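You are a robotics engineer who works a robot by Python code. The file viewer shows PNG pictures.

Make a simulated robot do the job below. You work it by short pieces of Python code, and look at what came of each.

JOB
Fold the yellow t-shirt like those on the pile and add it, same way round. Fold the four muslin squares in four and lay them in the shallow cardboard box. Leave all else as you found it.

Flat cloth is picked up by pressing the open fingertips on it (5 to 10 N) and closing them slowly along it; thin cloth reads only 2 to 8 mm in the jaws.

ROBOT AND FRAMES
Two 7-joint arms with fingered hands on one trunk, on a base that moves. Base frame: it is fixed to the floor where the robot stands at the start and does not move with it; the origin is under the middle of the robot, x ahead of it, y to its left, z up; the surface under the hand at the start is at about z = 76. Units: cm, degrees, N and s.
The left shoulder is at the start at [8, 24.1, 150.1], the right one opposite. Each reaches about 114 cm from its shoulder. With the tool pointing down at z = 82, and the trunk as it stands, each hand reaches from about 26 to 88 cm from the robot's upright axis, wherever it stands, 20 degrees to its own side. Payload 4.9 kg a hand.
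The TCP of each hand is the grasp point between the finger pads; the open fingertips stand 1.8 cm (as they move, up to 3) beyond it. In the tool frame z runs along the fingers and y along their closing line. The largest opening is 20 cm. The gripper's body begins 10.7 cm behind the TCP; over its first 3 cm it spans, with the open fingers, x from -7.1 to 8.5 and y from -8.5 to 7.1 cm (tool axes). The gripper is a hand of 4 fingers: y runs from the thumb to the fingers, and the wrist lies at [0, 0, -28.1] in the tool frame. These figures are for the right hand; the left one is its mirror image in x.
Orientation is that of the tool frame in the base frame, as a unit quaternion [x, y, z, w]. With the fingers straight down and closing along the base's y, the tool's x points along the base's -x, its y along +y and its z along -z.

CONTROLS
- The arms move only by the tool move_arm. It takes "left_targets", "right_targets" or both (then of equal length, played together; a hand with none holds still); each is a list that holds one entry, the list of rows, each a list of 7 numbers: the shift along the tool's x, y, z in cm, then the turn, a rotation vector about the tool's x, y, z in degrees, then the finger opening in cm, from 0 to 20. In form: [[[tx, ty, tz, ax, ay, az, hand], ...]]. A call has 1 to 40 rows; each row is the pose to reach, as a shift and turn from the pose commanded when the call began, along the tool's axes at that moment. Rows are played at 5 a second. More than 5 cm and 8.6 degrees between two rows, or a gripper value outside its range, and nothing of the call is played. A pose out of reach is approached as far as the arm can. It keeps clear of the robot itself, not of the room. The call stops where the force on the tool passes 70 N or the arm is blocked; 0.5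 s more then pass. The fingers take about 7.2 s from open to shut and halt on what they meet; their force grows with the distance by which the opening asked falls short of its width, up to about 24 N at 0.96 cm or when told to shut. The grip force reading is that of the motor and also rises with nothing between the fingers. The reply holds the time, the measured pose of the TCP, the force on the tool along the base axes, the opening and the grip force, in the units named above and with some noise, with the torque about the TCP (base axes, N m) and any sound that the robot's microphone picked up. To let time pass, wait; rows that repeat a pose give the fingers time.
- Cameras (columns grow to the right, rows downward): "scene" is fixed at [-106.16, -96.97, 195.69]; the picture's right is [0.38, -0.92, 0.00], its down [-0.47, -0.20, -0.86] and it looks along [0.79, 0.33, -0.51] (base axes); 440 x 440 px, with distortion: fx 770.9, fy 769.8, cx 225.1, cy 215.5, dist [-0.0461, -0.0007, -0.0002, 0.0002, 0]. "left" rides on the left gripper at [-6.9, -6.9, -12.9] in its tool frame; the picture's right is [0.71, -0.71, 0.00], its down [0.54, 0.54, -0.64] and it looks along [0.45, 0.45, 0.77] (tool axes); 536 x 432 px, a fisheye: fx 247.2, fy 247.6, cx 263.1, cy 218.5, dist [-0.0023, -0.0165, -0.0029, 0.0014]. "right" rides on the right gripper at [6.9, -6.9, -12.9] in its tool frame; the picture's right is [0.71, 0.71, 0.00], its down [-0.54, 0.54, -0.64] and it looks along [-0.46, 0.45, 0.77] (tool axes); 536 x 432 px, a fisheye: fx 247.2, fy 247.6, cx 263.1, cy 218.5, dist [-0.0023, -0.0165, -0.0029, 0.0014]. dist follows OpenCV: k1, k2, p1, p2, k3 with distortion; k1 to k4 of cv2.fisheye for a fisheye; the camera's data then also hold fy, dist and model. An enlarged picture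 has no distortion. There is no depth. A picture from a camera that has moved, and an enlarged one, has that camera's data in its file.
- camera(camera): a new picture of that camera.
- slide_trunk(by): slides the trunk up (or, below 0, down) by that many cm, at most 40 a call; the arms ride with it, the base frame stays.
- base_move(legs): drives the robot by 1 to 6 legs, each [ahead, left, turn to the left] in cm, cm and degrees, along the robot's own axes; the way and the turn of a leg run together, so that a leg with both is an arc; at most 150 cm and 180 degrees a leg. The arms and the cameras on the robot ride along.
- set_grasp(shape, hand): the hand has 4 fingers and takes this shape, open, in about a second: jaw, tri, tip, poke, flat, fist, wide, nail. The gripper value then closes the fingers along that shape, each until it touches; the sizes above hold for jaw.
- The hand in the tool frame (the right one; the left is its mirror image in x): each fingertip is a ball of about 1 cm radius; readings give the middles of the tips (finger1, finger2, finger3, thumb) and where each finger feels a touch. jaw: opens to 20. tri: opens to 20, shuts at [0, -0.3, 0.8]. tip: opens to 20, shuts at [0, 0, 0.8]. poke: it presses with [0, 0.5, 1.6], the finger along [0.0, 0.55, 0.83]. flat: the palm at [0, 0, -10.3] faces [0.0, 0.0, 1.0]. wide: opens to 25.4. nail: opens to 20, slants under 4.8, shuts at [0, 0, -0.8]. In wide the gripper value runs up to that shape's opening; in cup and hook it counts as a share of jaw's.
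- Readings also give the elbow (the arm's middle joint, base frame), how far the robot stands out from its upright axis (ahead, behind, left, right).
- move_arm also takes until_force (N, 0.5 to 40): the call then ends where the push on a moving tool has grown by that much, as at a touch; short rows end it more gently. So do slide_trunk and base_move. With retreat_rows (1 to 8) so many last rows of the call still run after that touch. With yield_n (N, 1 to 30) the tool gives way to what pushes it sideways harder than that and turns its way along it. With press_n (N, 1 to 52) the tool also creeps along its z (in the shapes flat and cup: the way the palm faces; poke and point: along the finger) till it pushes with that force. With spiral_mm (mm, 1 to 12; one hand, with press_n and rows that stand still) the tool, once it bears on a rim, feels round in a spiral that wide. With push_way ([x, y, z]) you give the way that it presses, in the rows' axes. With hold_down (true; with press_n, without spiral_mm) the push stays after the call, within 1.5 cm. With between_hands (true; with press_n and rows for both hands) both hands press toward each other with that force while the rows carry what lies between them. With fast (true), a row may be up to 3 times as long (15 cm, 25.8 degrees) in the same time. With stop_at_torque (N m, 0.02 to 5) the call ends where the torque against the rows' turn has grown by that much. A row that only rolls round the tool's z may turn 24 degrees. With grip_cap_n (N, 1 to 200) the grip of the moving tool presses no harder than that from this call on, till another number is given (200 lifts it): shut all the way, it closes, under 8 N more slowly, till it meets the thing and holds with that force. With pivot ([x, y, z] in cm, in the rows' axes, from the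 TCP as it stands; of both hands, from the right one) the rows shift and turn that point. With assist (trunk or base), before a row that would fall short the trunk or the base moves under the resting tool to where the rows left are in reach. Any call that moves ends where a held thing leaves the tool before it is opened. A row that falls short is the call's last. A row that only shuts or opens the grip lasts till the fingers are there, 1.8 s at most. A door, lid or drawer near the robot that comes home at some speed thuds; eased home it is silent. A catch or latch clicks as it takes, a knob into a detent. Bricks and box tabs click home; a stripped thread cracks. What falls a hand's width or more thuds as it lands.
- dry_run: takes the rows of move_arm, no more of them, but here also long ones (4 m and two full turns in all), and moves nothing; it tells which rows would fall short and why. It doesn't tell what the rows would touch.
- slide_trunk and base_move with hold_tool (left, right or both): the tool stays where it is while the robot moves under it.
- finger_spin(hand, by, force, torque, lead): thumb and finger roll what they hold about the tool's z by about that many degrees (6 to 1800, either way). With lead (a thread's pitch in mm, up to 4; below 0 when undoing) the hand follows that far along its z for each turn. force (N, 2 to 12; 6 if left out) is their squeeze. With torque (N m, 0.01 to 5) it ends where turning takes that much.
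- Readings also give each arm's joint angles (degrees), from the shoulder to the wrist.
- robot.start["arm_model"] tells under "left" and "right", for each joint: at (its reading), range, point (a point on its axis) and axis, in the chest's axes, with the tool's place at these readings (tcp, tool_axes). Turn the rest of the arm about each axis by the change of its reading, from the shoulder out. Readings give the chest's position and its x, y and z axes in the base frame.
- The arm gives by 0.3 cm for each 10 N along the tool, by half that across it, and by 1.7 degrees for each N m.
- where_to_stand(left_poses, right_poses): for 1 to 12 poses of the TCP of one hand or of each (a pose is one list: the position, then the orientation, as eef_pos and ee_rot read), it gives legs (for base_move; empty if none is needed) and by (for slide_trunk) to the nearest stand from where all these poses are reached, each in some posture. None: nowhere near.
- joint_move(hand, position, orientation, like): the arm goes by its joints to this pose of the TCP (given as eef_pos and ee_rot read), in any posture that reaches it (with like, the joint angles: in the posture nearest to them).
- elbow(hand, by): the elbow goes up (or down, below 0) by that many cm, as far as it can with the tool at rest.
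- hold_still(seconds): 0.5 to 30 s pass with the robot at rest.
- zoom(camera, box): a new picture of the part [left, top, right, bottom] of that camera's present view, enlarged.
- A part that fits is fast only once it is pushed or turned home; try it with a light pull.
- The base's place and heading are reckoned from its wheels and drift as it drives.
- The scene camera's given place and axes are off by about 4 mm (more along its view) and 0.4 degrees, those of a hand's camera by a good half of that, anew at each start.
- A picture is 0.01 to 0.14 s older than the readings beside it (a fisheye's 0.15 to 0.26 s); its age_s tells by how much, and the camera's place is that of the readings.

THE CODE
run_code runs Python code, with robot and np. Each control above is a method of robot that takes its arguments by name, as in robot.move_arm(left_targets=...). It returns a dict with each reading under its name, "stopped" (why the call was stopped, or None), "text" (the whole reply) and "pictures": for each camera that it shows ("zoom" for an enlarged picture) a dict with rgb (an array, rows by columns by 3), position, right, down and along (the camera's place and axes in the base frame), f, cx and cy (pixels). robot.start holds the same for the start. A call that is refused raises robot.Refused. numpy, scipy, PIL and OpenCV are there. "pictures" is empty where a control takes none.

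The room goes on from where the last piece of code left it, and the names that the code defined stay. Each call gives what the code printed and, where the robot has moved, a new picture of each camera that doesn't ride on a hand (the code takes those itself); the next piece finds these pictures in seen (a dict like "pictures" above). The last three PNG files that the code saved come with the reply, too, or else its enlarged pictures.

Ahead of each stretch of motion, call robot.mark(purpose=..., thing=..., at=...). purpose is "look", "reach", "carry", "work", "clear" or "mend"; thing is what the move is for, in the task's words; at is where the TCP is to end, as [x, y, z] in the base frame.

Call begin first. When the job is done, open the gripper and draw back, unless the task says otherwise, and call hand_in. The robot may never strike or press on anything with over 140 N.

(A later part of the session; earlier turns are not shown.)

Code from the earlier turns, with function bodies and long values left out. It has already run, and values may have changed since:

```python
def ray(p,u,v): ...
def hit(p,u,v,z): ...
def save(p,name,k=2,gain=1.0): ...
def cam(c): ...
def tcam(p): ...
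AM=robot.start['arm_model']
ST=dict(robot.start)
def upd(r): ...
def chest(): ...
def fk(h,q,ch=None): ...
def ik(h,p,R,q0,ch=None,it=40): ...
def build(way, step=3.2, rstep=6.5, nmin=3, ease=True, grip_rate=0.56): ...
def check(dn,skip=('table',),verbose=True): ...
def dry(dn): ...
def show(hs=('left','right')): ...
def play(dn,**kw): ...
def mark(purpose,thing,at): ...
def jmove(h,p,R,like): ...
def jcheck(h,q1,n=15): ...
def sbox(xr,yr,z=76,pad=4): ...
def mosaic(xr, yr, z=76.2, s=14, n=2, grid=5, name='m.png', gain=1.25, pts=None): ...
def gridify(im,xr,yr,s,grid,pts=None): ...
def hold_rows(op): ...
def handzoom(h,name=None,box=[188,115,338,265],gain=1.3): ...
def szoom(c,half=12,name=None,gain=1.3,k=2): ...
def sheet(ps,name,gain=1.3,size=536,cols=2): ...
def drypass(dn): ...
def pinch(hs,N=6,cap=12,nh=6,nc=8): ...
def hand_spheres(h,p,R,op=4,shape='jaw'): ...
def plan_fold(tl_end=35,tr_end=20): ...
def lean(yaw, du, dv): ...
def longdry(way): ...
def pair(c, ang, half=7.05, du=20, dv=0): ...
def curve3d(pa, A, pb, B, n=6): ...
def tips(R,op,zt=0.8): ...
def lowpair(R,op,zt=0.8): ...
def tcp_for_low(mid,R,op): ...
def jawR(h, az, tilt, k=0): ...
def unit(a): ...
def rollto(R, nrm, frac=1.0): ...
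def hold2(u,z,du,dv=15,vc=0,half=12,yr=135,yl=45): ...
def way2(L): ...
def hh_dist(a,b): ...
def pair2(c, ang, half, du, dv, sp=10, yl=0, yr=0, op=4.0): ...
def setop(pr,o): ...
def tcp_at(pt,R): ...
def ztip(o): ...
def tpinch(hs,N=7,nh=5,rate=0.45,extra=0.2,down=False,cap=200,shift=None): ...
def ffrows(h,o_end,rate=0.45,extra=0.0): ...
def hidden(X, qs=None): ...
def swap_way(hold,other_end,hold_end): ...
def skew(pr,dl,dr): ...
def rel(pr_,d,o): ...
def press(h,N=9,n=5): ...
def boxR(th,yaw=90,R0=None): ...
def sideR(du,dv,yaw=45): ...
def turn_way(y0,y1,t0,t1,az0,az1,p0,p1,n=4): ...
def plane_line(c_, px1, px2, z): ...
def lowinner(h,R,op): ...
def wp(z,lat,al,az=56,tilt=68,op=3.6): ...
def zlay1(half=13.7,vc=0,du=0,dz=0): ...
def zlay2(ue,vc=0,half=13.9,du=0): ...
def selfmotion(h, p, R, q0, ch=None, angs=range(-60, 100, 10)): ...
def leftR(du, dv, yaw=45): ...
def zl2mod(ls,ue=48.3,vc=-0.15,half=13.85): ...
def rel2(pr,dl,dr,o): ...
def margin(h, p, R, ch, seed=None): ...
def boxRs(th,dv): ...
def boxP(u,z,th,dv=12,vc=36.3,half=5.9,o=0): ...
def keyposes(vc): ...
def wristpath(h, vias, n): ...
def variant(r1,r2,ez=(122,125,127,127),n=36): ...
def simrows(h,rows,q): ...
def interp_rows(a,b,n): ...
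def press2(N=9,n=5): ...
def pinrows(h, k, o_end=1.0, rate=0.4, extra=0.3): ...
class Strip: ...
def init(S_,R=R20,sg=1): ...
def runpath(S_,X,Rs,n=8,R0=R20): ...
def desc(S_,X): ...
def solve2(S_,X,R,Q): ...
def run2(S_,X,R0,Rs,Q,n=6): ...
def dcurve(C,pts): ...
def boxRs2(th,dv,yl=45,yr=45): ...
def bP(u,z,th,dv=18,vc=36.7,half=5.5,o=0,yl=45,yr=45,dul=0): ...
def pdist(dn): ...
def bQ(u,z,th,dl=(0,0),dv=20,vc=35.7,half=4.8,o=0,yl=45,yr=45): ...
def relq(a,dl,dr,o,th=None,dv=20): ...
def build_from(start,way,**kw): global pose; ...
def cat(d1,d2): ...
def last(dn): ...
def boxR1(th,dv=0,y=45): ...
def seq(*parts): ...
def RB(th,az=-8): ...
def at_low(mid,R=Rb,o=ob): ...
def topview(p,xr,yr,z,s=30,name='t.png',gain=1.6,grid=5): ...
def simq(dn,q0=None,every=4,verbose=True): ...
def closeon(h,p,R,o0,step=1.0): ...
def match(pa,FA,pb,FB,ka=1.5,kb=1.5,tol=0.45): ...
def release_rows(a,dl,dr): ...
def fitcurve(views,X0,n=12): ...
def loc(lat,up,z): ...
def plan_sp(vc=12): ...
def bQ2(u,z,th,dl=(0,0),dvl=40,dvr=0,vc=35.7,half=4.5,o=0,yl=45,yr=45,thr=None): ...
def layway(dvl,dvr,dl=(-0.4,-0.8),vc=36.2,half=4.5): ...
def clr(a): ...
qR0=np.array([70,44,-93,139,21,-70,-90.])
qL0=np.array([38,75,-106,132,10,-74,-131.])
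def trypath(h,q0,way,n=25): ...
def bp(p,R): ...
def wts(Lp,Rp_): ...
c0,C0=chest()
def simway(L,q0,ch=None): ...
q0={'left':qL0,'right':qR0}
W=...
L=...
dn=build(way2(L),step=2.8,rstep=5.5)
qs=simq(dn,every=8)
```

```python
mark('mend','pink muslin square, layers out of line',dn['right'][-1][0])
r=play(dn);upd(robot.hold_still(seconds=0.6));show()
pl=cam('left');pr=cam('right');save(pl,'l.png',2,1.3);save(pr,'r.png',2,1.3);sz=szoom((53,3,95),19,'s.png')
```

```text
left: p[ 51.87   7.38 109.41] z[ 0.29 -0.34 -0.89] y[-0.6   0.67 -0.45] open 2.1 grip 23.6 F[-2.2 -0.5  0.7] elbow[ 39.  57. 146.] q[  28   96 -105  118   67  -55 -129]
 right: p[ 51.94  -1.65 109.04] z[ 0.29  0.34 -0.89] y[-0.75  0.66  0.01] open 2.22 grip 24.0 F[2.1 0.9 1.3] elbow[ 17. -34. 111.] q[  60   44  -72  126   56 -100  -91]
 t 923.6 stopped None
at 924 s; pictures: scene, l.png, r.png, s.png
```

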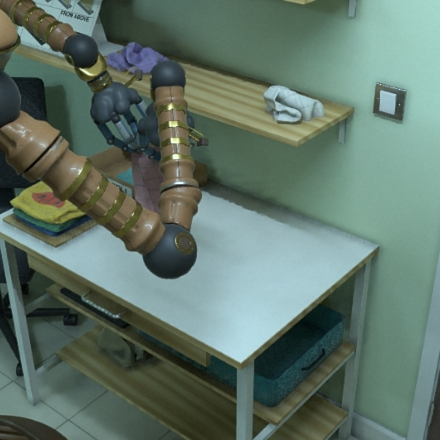

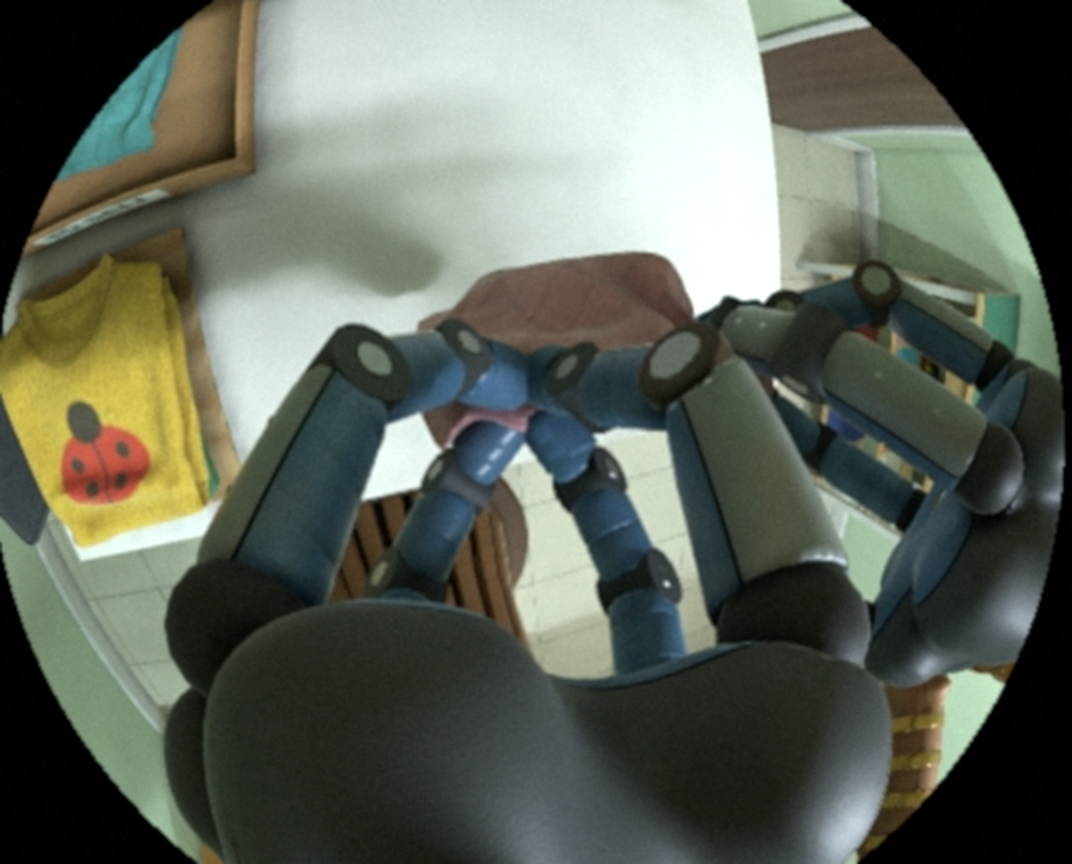

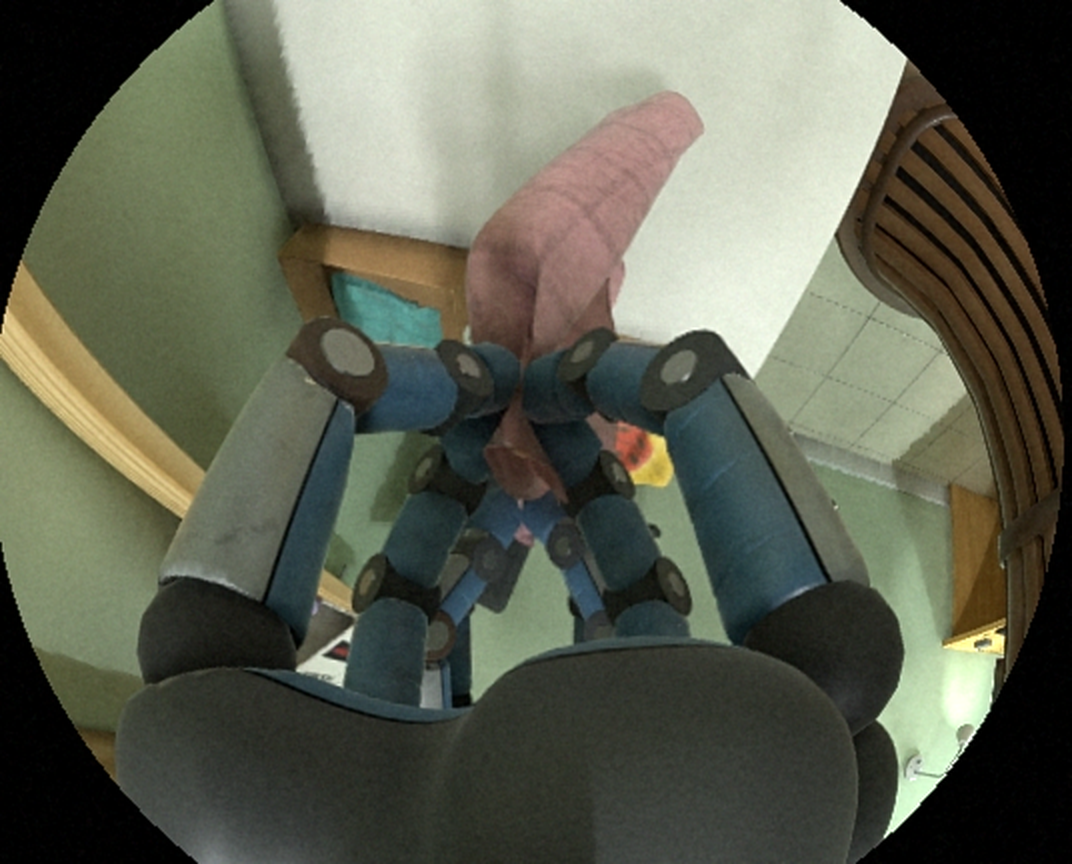

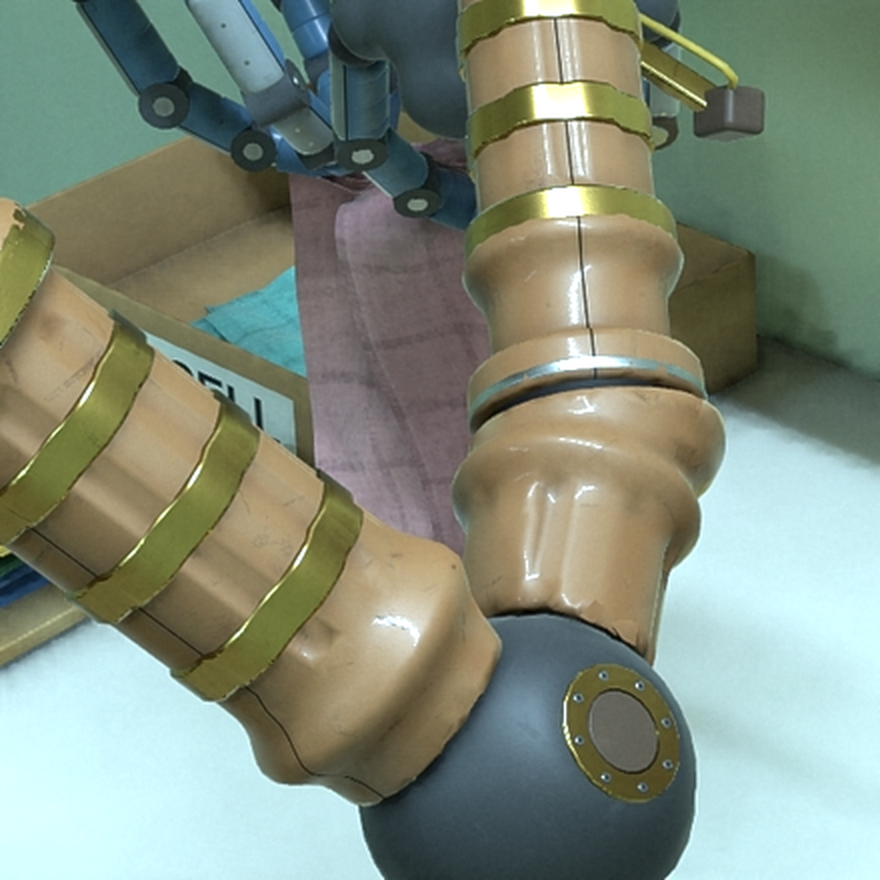

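```python
zl=handzoom('left','zl.png',box=[200,100,360,200],gain=2.0)
zr=handzoom('right','zr.png',box=[220,35,370,185],gain=1.5)
print(np.round(zl['position'],1),np.round(zr['position'],1))
```

```text
[ 57.5  11.7 124. ] [ 49.2 -15.3 117.4]
at 924 s; pictures: zl.png, zr.png
```

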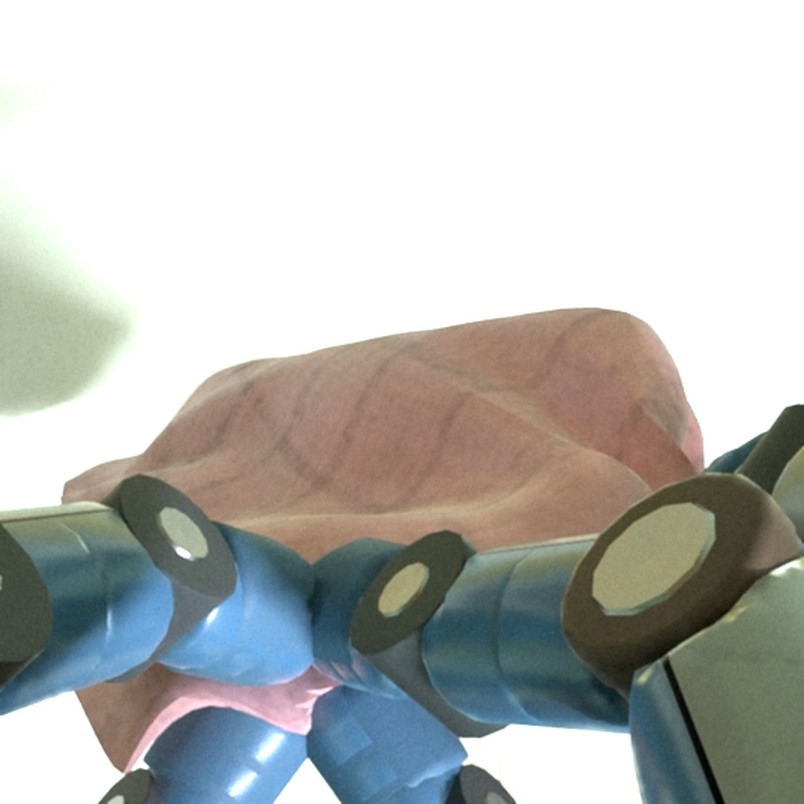

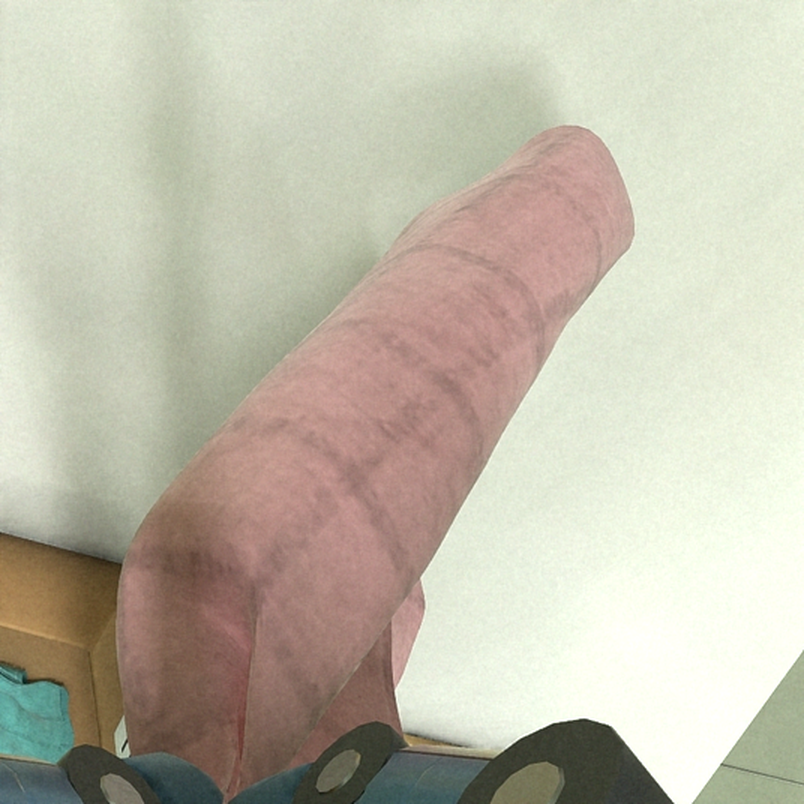

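```python
PL=tcam(pl);PR=tcam(pr)
topview(PL,(-100,40),(-90,70),0,s=5,name='t1.png',gain=1.3,grid=20)
topview(PR,(-100,40),(-90,70),0,s=5,name='t2.png',gain=1.3,grid=20)
topview(tcam(cam('scene')),(-100,40),(-90,70),0,s=5,name='t3.png',gain=1.3,grid=20)
print([k for k in ST])
```

```text
['stopped', 'text', 'time', 'left_eef_pos', 'left_ee_rot', 'left_ft_force', 'left_wrist_torque', 'left_opening', 'left_finger_force', 'left_shape', 'left_fingertips', 'left_joint angles', 'left_elbow', 'right_eef_pos', 'right_ee_rot', 'right_ft_force', 'right_wrist_torque', 'right_opening', 'right_finger_force', 'right_shape', 'right_fingertips', 'right_joint angles', 'right_elbow', 'trunk travel left (down, up)', 'robot x, y, heading', 'stands out', 'chest position', 'chest axes', 'pictures', 'arm_model', "left joints allow a turn about the tool's z of", "right joints allow a turn about the tool's z of", 'left_mean force', 'right_mean force', 'right hand out of reach, approached as far as the arm can', 'left_touch', 'stopped in row 10 (left hand)', 'left hand out of reach, approached as far as the arm can', 'right_touch', 'stopped in row 7 (right hand)', 'stopped in row 5 (right hand)', 'stopped in row 4 (left hand)', 'stopped in row 3 (right hand)', 'stopped in row 8 (left hand)', 'stopped in row 6 (right hand)']
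at 924 s; pictures: t1.png, t2.png, t3.png
```

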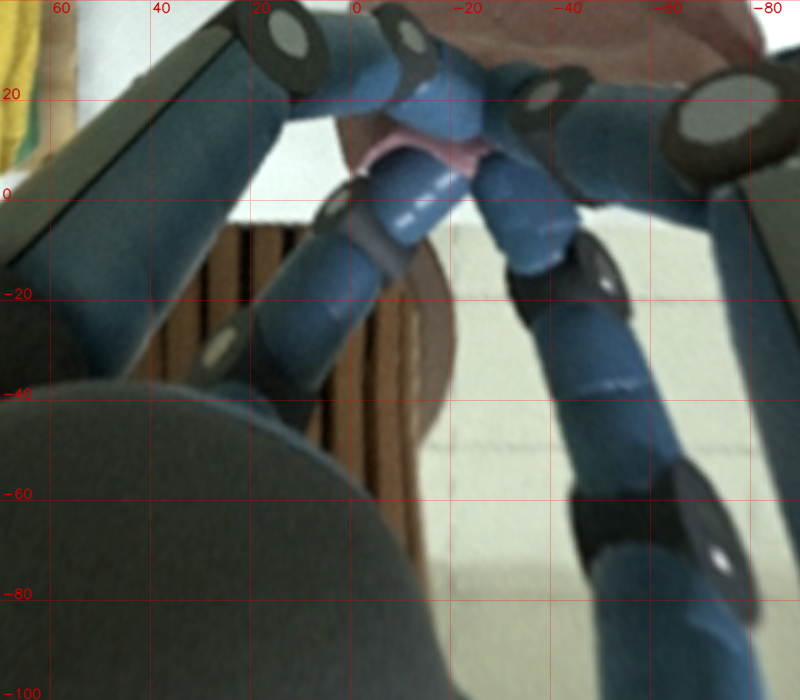

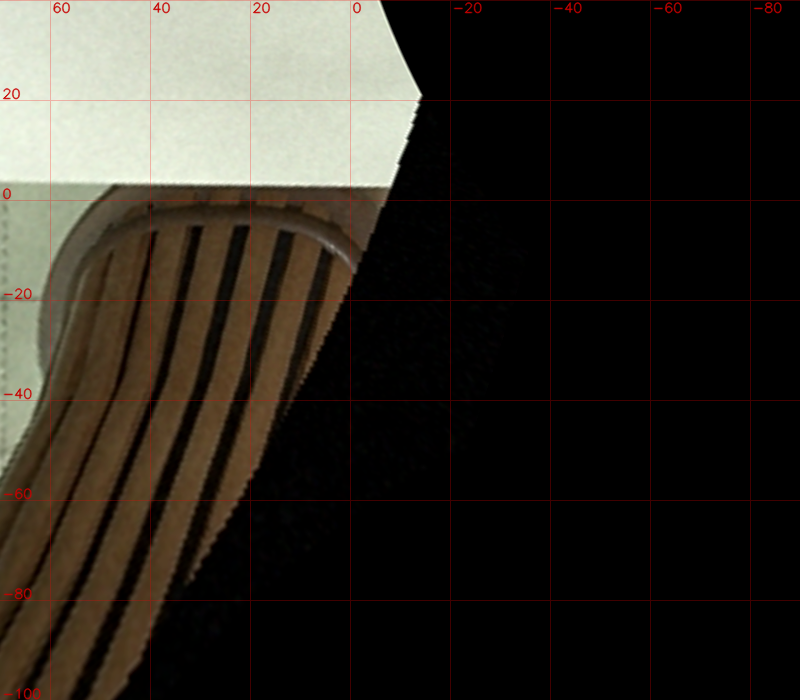

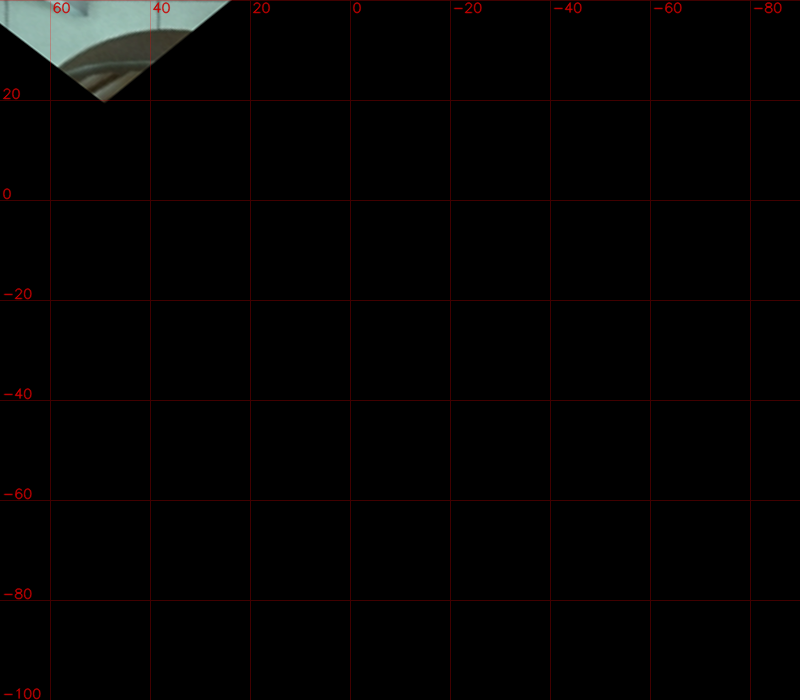

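```python
print(ST['robot x, y, heading'])
mark('carry','pink muslin square to the table edge',(35,-14,109))
r=upd(robot.base_move(legs=[[-17,-15,0]]));print(r['text'][:300]);show();print(ST['robot x, y, heading'],chest()[0].round(2),chest()[1].round(3))
pl=cam('left');pr=cam('right');PL=tcam(pl);PR=tcam(pr);save(pl,'l.png',2,1.3);save(pr,'r.png',2,1.3)
topview(PL,(25,75),(-45,55),76,s=9,name='t1.png',gain=1.1,grid=5)
```

```text
[-5.38, 17.72, -16.0]
time: 926.1
left_eef_pos: [31.02, -17.49, 109.43]
left_ee_rot: [-0.213, 0.95, -0.225, 0.045]
left_ft_force: [-1.1, -0.4, 0.0]
left_wrist_torque: [-0.02, -0.04, 0.03]
left_opening: 2.1
left_finger_force: 23.9
left_shape: jaw
left_fingertips: [[-1.07, -0.32, 0.29], [0.17, 1.18, 0.43], [1.17, -0.01, 0.
 left: p[ 34.68  -8.08 109.43] z[ 0.29 -0.34 -0.89] y[-0.6   0.67 -0.45] open 2.1 grip 23.9 F[-0.9 -0.7  0. ] elbow[ 22.  41. 146.] q[  28   96 -105  118   67  -55 -129]
 right: p[ 34.75 -17.09 109.08] z[ 0.29  0.34 -0.89] y[-0.75  0.66  0.01] open 2.22 grip 24.1 F[1.5 2.3 0.9] elbow[  0. -49. 111.] q[  60   44  -72  126   56 -100  -91]
 t 926.1 stopped None
[-26.44, 7.8, -16.0] [-26.91  -0.21 142.88] [[ 1.    -0.004  0.004]
 [ 0.004  1.    -0.001]
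 [-0.004  0.001  1.   ]]
at 928 s; pictures: scene, l.png, r.png, t1.png
```

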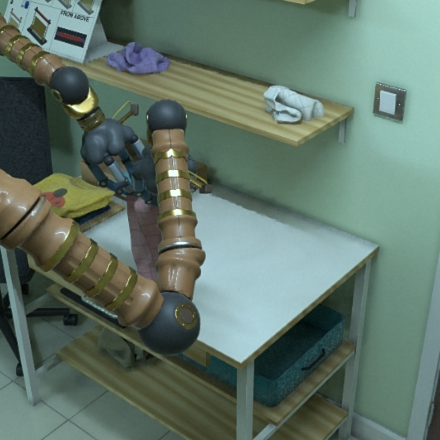

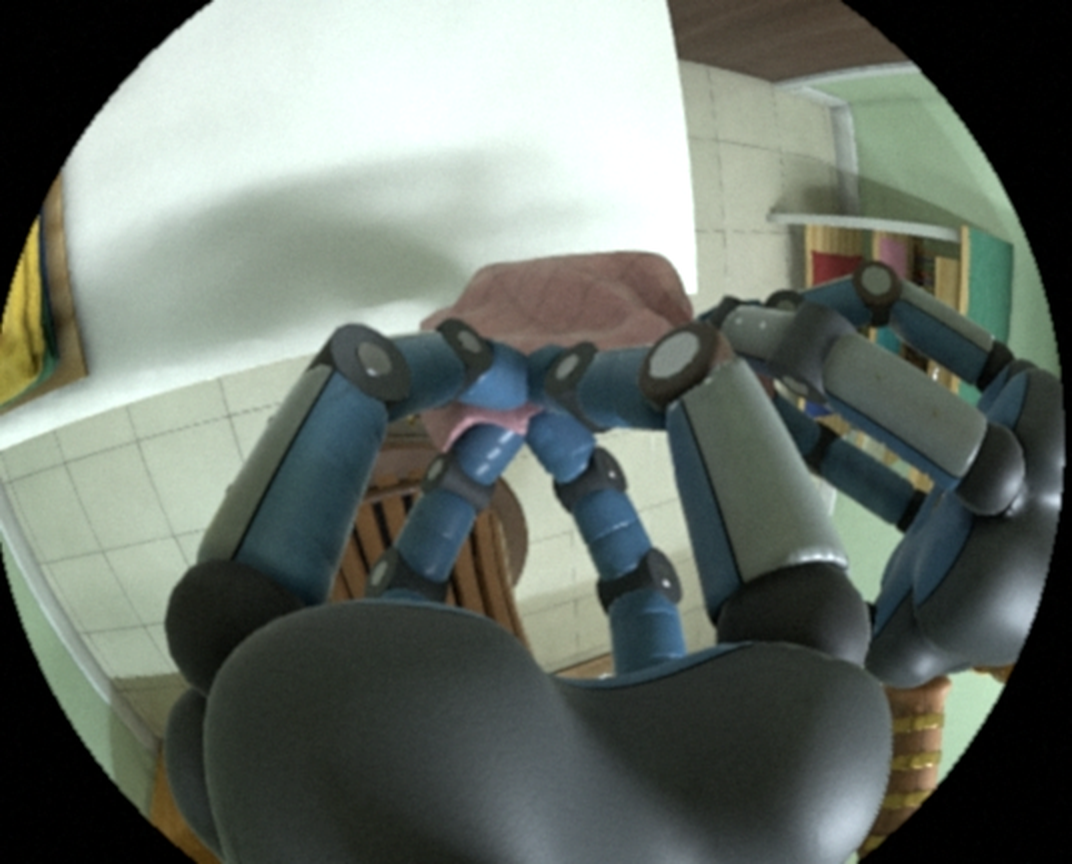

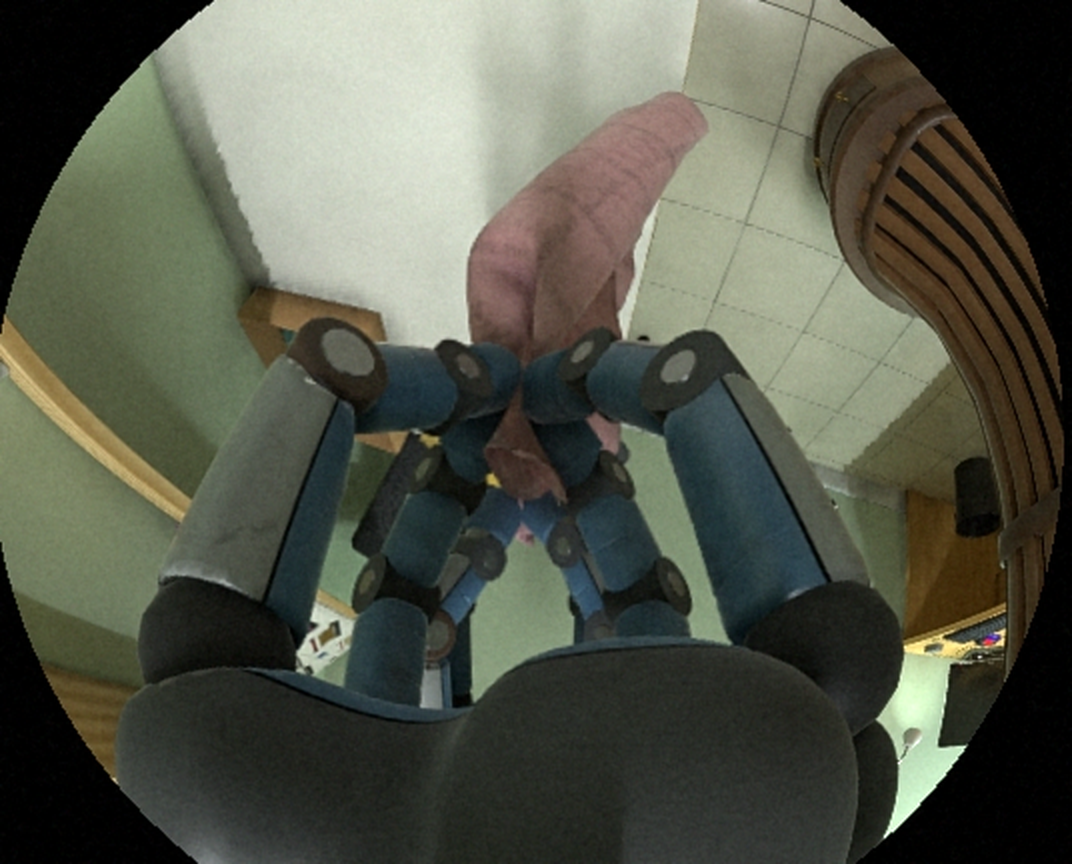

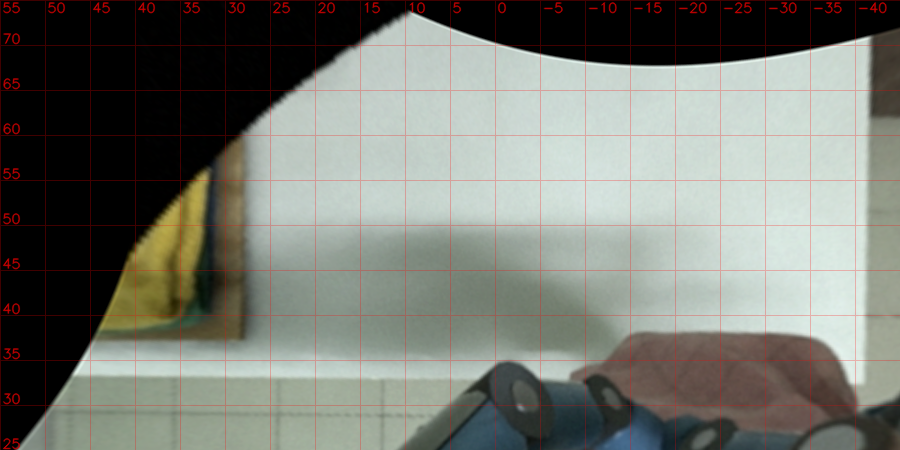

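```python
VC=-12.6
W=[(29,107.5,12),(26.3,100,6),(27,90.5,2),(30.5,83.3,-3),(36,80.8,-6),(43,81,0),(49,83,8)]
L=[bQ2(u,z,th,(0,0.0),20,20,vc=VC,half=4.45) for u,z,th in W]
dn=build(way2(L),step=2.4,rstep=5.5);print(pdist(dn)[[0,5,-1]]);res,hh=check(dn,skip=());qs=simq(dn,every=5);print(dry(dn)[:300])
```

```text
[8.6 8.5 8.5]
 check left hand (3.2, 'table', 16) arm (20.4, 'shelf', 23) ikerr 0.5 q [  13.   73. -113.   66.   89.  -42. -171.]
 check right hand (3.2, 'table', 16) arm (20.3, 'shelf', 23) ikerr 0 q [  42.   43.  -72.   76.   56.  -76. -113.]
 rows 24 hand-hand (1.7, 2)
 sim left margin 1 err 0.5 [[27, 91, -109, 121, 69, -55, -126], [25, 82, -116, 111, 68, -49, -133], [21, 74, -118, 90, 83, -44, -153], [15, 71, -113, 70, 92, -46, -171], [13, 73, -113, 66, 89, -42, -171]]
 sim right margin 9 err 0.0 [[67, 38, -79, 129, 57, -106, -90], [74, 32, -90, 119, 51, -100, -98], [63, 33, -86, 99, 53, -93, -104], [46, 41, -75, 79, 57, -83, -110], [42, 43, -72, 76, 56, -76, -113]]
every row is in reach
left fingertips at the last pose, as now bent (base frame): [[45.9, -21.3, 82.7], [44.1, -20.7, 82.3], [43.8, -22.1, 82.8], [45.4, -22.6, 83.1]]
right fingertips at the last pose, as now bent (base frame): [[41.5, -30.2, 82.5], [41.7, -28.8, 82.8], [43.5, -29.7, 83.0], [43.2, -
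at 928 s; pictures: scene
```

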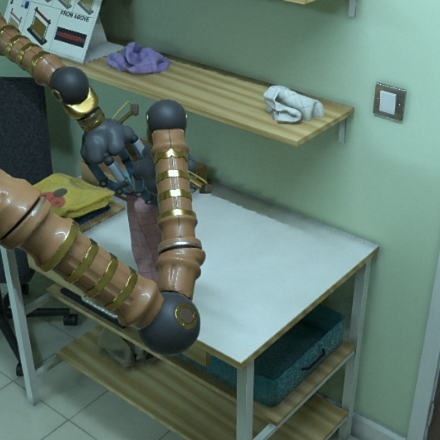

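```python
W=[(28.8,107.5,13),(26.0,100,8),(26.8,90.5,5),(30.3,83.3,3),(36,80.5,4),(43,80.7,10),(49,82.5,18)]
L=[bQ2(u,z,th,(0,0.0),20,20,vc=VC,half=4.45) for u,z,th in W]
dn=build(way2(L),step=2.2,rstep=5.5);res,hh=check(dn,skip=());qs=simq(dn,every=9)
if hh[0]>=1 and drypass(dn):
    mark('work','pink muslin square, draw it flat over the table edge',dn['right'][-1][0])
    r=play(dn);upd(robot.hold_still(seconds=0.5));show()
    pl=cam('left');pr=cam('right');PL=tcam(pl);PR=tcam(pr);save(pl,'l.png',2,1.3);save(pr,'r.png',2,1.3);sz=szoom((38,-12,77),17,'s.png')
```

```text
check left hand (2.9, 'table', 18) arm (25.0, 'shelf', 25) ikerr 0 q [  15.   75. -118.   74.   69.  -34. -153.]
 check right hand (2.9, 'table', 18) arm (25.0, 'shelf', 25) ikerr 0 q [  49.   39.  -76.   83.   48.  -69. -114.]
 rows 26 hand-hand (1.7, 2)
 sim left margin 17 err 0.0 [[26, 85, -114, 117, 64, -52, -126], [19, 74, -121, 89, 73, -40, -148], [15, 75, -118, 74, 69, -34, -153]]
 sim right margin 9 err 0.0 [[76, 33, -90, 125, 51, -102, -97], [64, 32, -87, 97, 48, -85, -108], [49, 39, -76, 83, 48, -69, -114]]
 left: p[49.06 -7.99 82.47] z[ 0.29 -0.34 -0.89] y[-0.6   0.67 -0.45] open 2.07 grip 24.5 F[-1.9 -0.4  1.4] elbow[ 23.  32. 129.] q[  16   75 -118   76   68  -34 -153]
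 right: p[ 49.02 -16.8   82.5 ] z[ 0.29  0.34 -0.9 ] y[-0.75  0.66  0.01] open 2.22 grip 24.1 F[0.8 0.9 1.1] elbow[  3. -44. 110.] q[  50   42  -81   84   50  -67 -110]
 t 935.1 stopped None
at 935 s; pictures: scene, l.png, r.png, s.png
```

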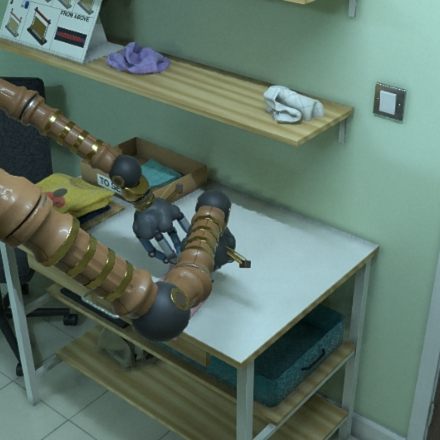

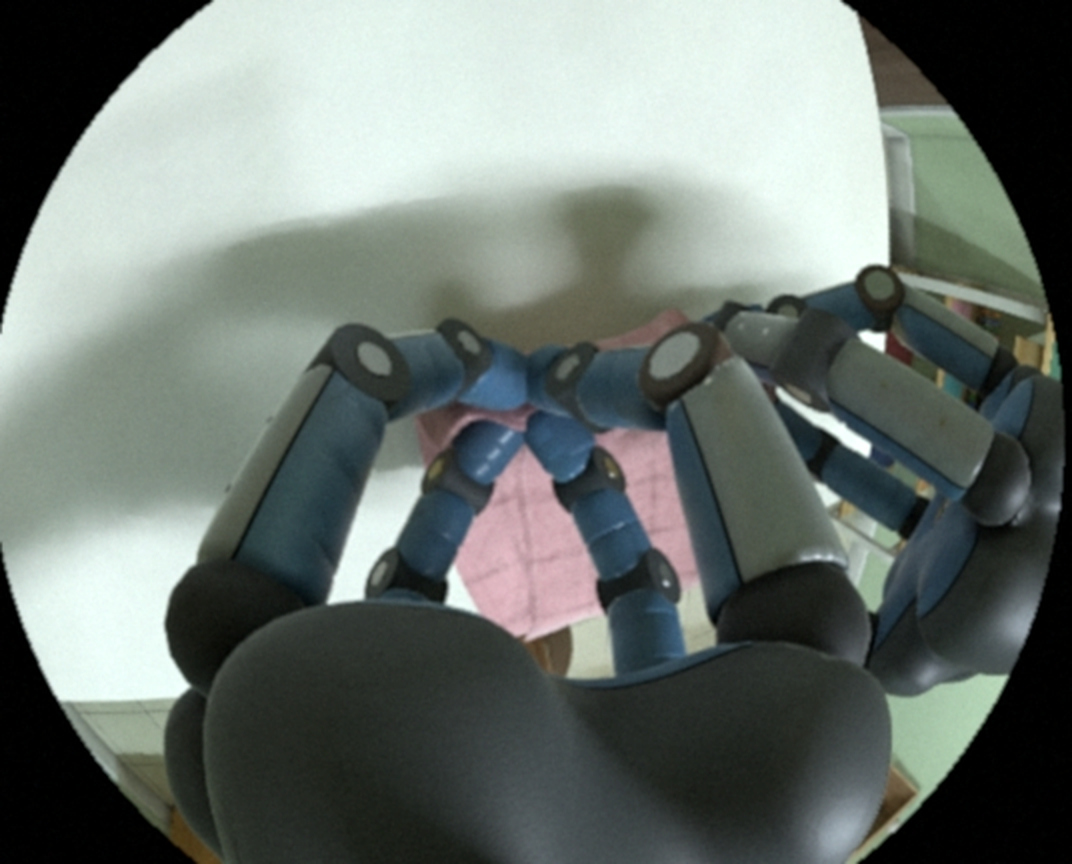

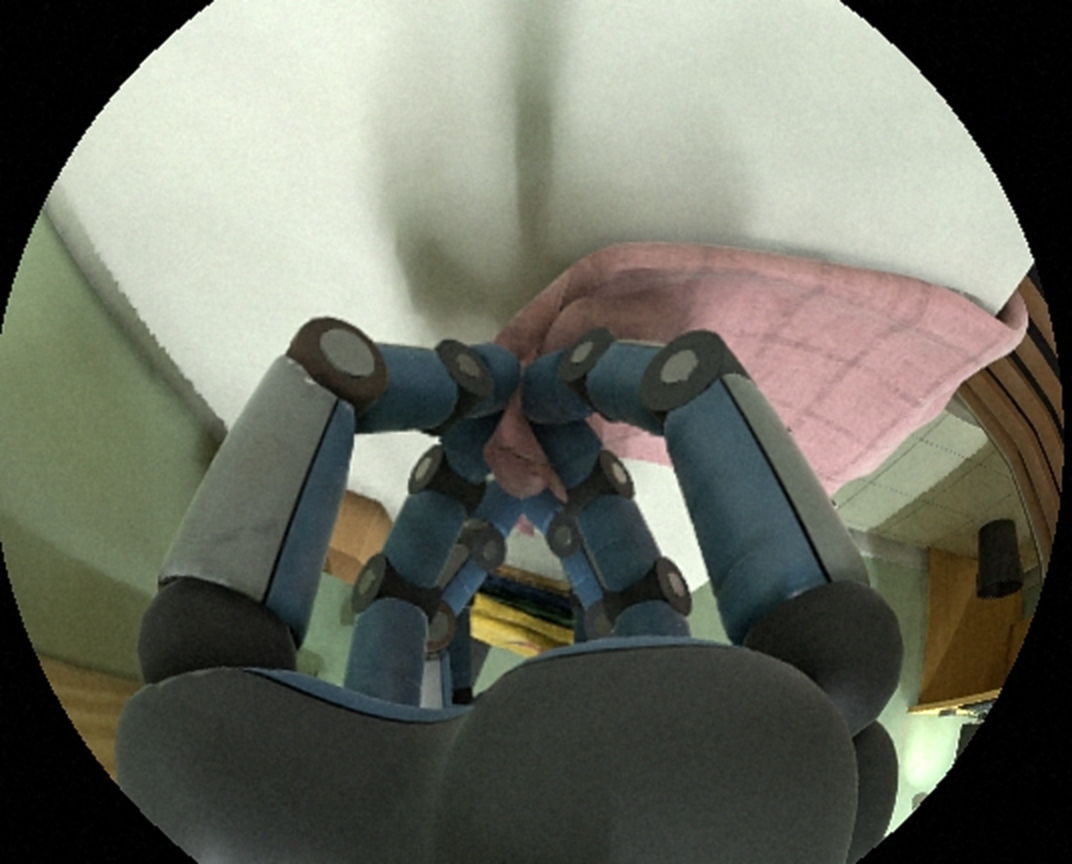

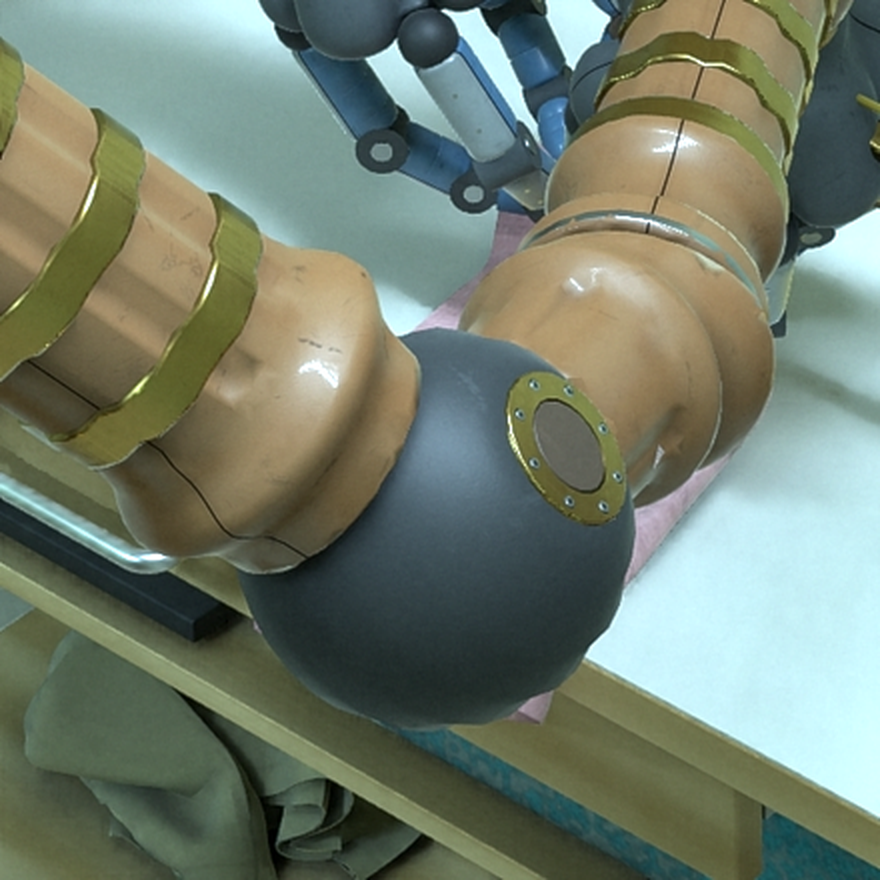

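```python
topview(PR,(24,54),(-28,2),77.0,s=27,name='t1.png',gain=1.3,grid=5)
topview(PL,(24,54),(-28,2),77.0,s=27,name='t2.png',gain=1.3,grid=5)
zr=handzoom('right','zr.png',box=[420,120,520,230],gain=1.3)
```

```text
at 935 s; pictures: t1.png, t2.png, zr.png
```

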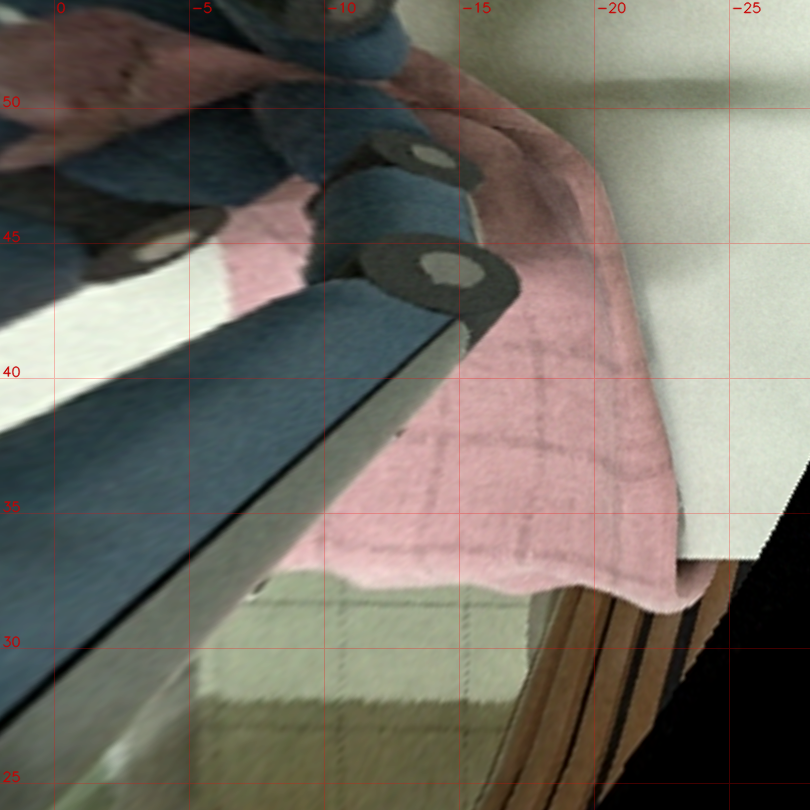

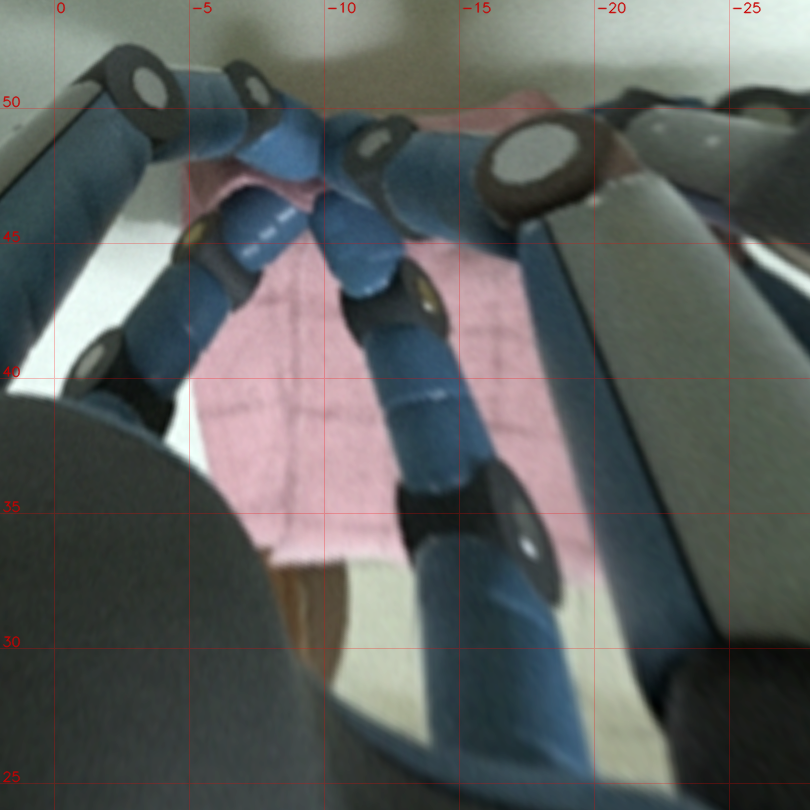

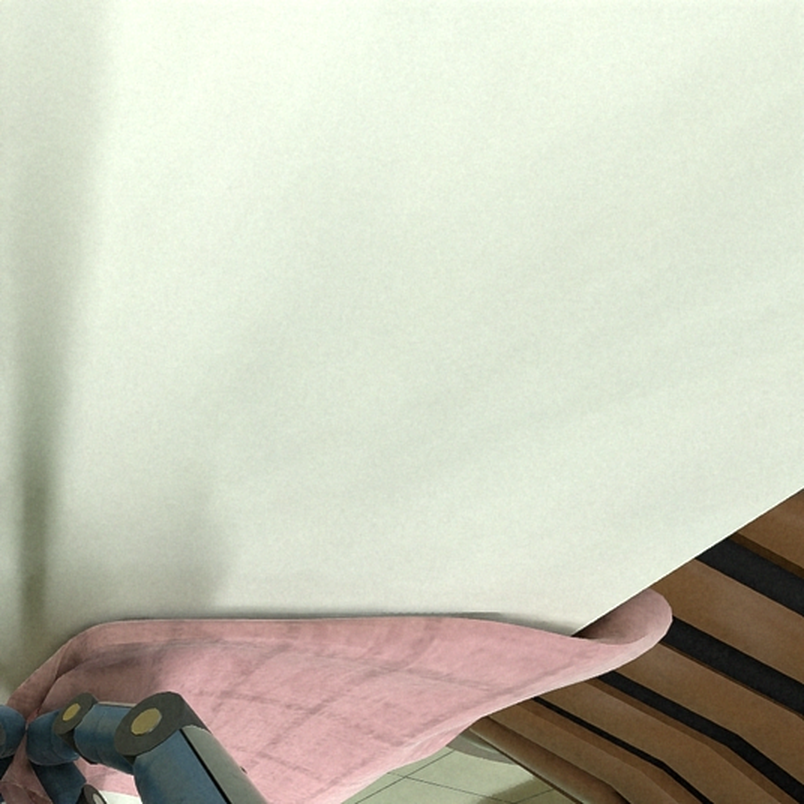

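```python
def hitu(p,u,v,uu):
    o,d=ray(p,u,v);return (o+d*(uu-o[0])/d[0]).round(1)
for uu in (30,31,32): print(uu,hitu(sz,545/2,722/2,uu),hitu(sz,515/2,718/2,uu),hitu(sz,255/2,628/2,uu))
print(hit(sz,584/2,658/2,76),hit(sz,880/2,842/2,76))
print([hit(PR,u/2,v/2,76).round(1) for u,v in [(1030,262),(1000,312),(705,585)]])
```

```text
30 [ 30.  -24.2  74.7] [ 30.  -22.7  74.1] [30.  -9.  71.4]
31 [ 31.  -23.3  73.5] [ 31.  -21.7  72.9] [31.  -8.  70.2]
32 [ 32.  -22.3  72.4] [ 32.  -20.8  71.8] [32.  -6.9 69. ]
[ 32.46717259 -23.99624013  76.        ] [ 31.40796374 -38.82020558  76.        ]
[array([ 32.5, -25.6,  76. ]), array([ 32.2, -22.8,  76. ]), array([32.5, 15.8, 76. ])]
at 935 s; pictures: none, as the robot has not moved
```

```python
L=[bQ2(50.0,83.2,18,(0.8,0),20,20,vc=VC,half=4.42),bQ2(48,86.2,24,(0.5,0),19,21,vc=VC-0.2,half=4.45),bQ2(43,87.3,33,(0,0),17,23,vc=VC-0.6,half=4.45),bQ2(38.5,85.8,42,(0,0),15,25,vc=VC-1,half=4.45)]
dn=build(way2(L),step=1.7,rstep=5);print(pdist(dn));res,hh=check(dn,skip=());qs=simq(dn,every=9)
if hh[0]>=1 and drypass(dn):
    mark('work','pink muslin square, second fold',dn['right'][-1][0])
    r=play(dn);upd(robot.hold_still(seconds=0.5));show()
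    pl=cam('left');pr=cam('right');PL=tcam(pl);PR=tcam(pr);save(pl,'l.png',2,1.3);save(pr,'r.png',2,1.3);sz=szoom((36,-13,77),15,'s.png')
```

```text
[8.4 8.5 8.5 8.5 8.5 8.5 8.5 8.5 8.5 8.5 8.5 8.5]
 check left hand (5.0, 'table', 0) arm (23.4, 'shelf', 1) ikerr 0 q [  20.   68. -122.  103.   10.  -62. -114.]
 check right hand (5.0, 'table', 0) arm (24.2, 'shelf', 1) ikerr 0 q [  95.   30. -112.  110.   38.  -50. -124.]
 rows 12 hand-hand (1.6, 0)
 sim left margin 16 err 0.0 [[21, 72, -119, 100, 22, -54, -119], [20, 68, -122, 103, 10, -62, -114]]
 sim right margin 12 err 0.0 [[81, 30, -99, 107, 39, -59, -119], [95, 30, -112, 110, 38, -50, -124]]
 left: p[38.38 -9.21 85.81] z[ 0.65 -0.26 -0.71] y[-0.4   0.69 -0.61] open 2.07 grip 24.2 F[-3.6 -0.1  1. ] elbow[ 19.  36. 123.] q[  22   67 -121  104    9  -63 -115]
 right: p[ 38.48 -17.98  85.71] z[ 0.61  0.42 -0.67] y[-0.72  0.64 -0.26] open 2.22 grip 23.6 F[ 3.7 -0.1  2.6] elbow[-17. -47. 104.] q[  94   32 -114  111   37  -48 -120]
 t 938.6 stopped None
at 939 s; pictures: scene, l.png, r.png, s.png
```

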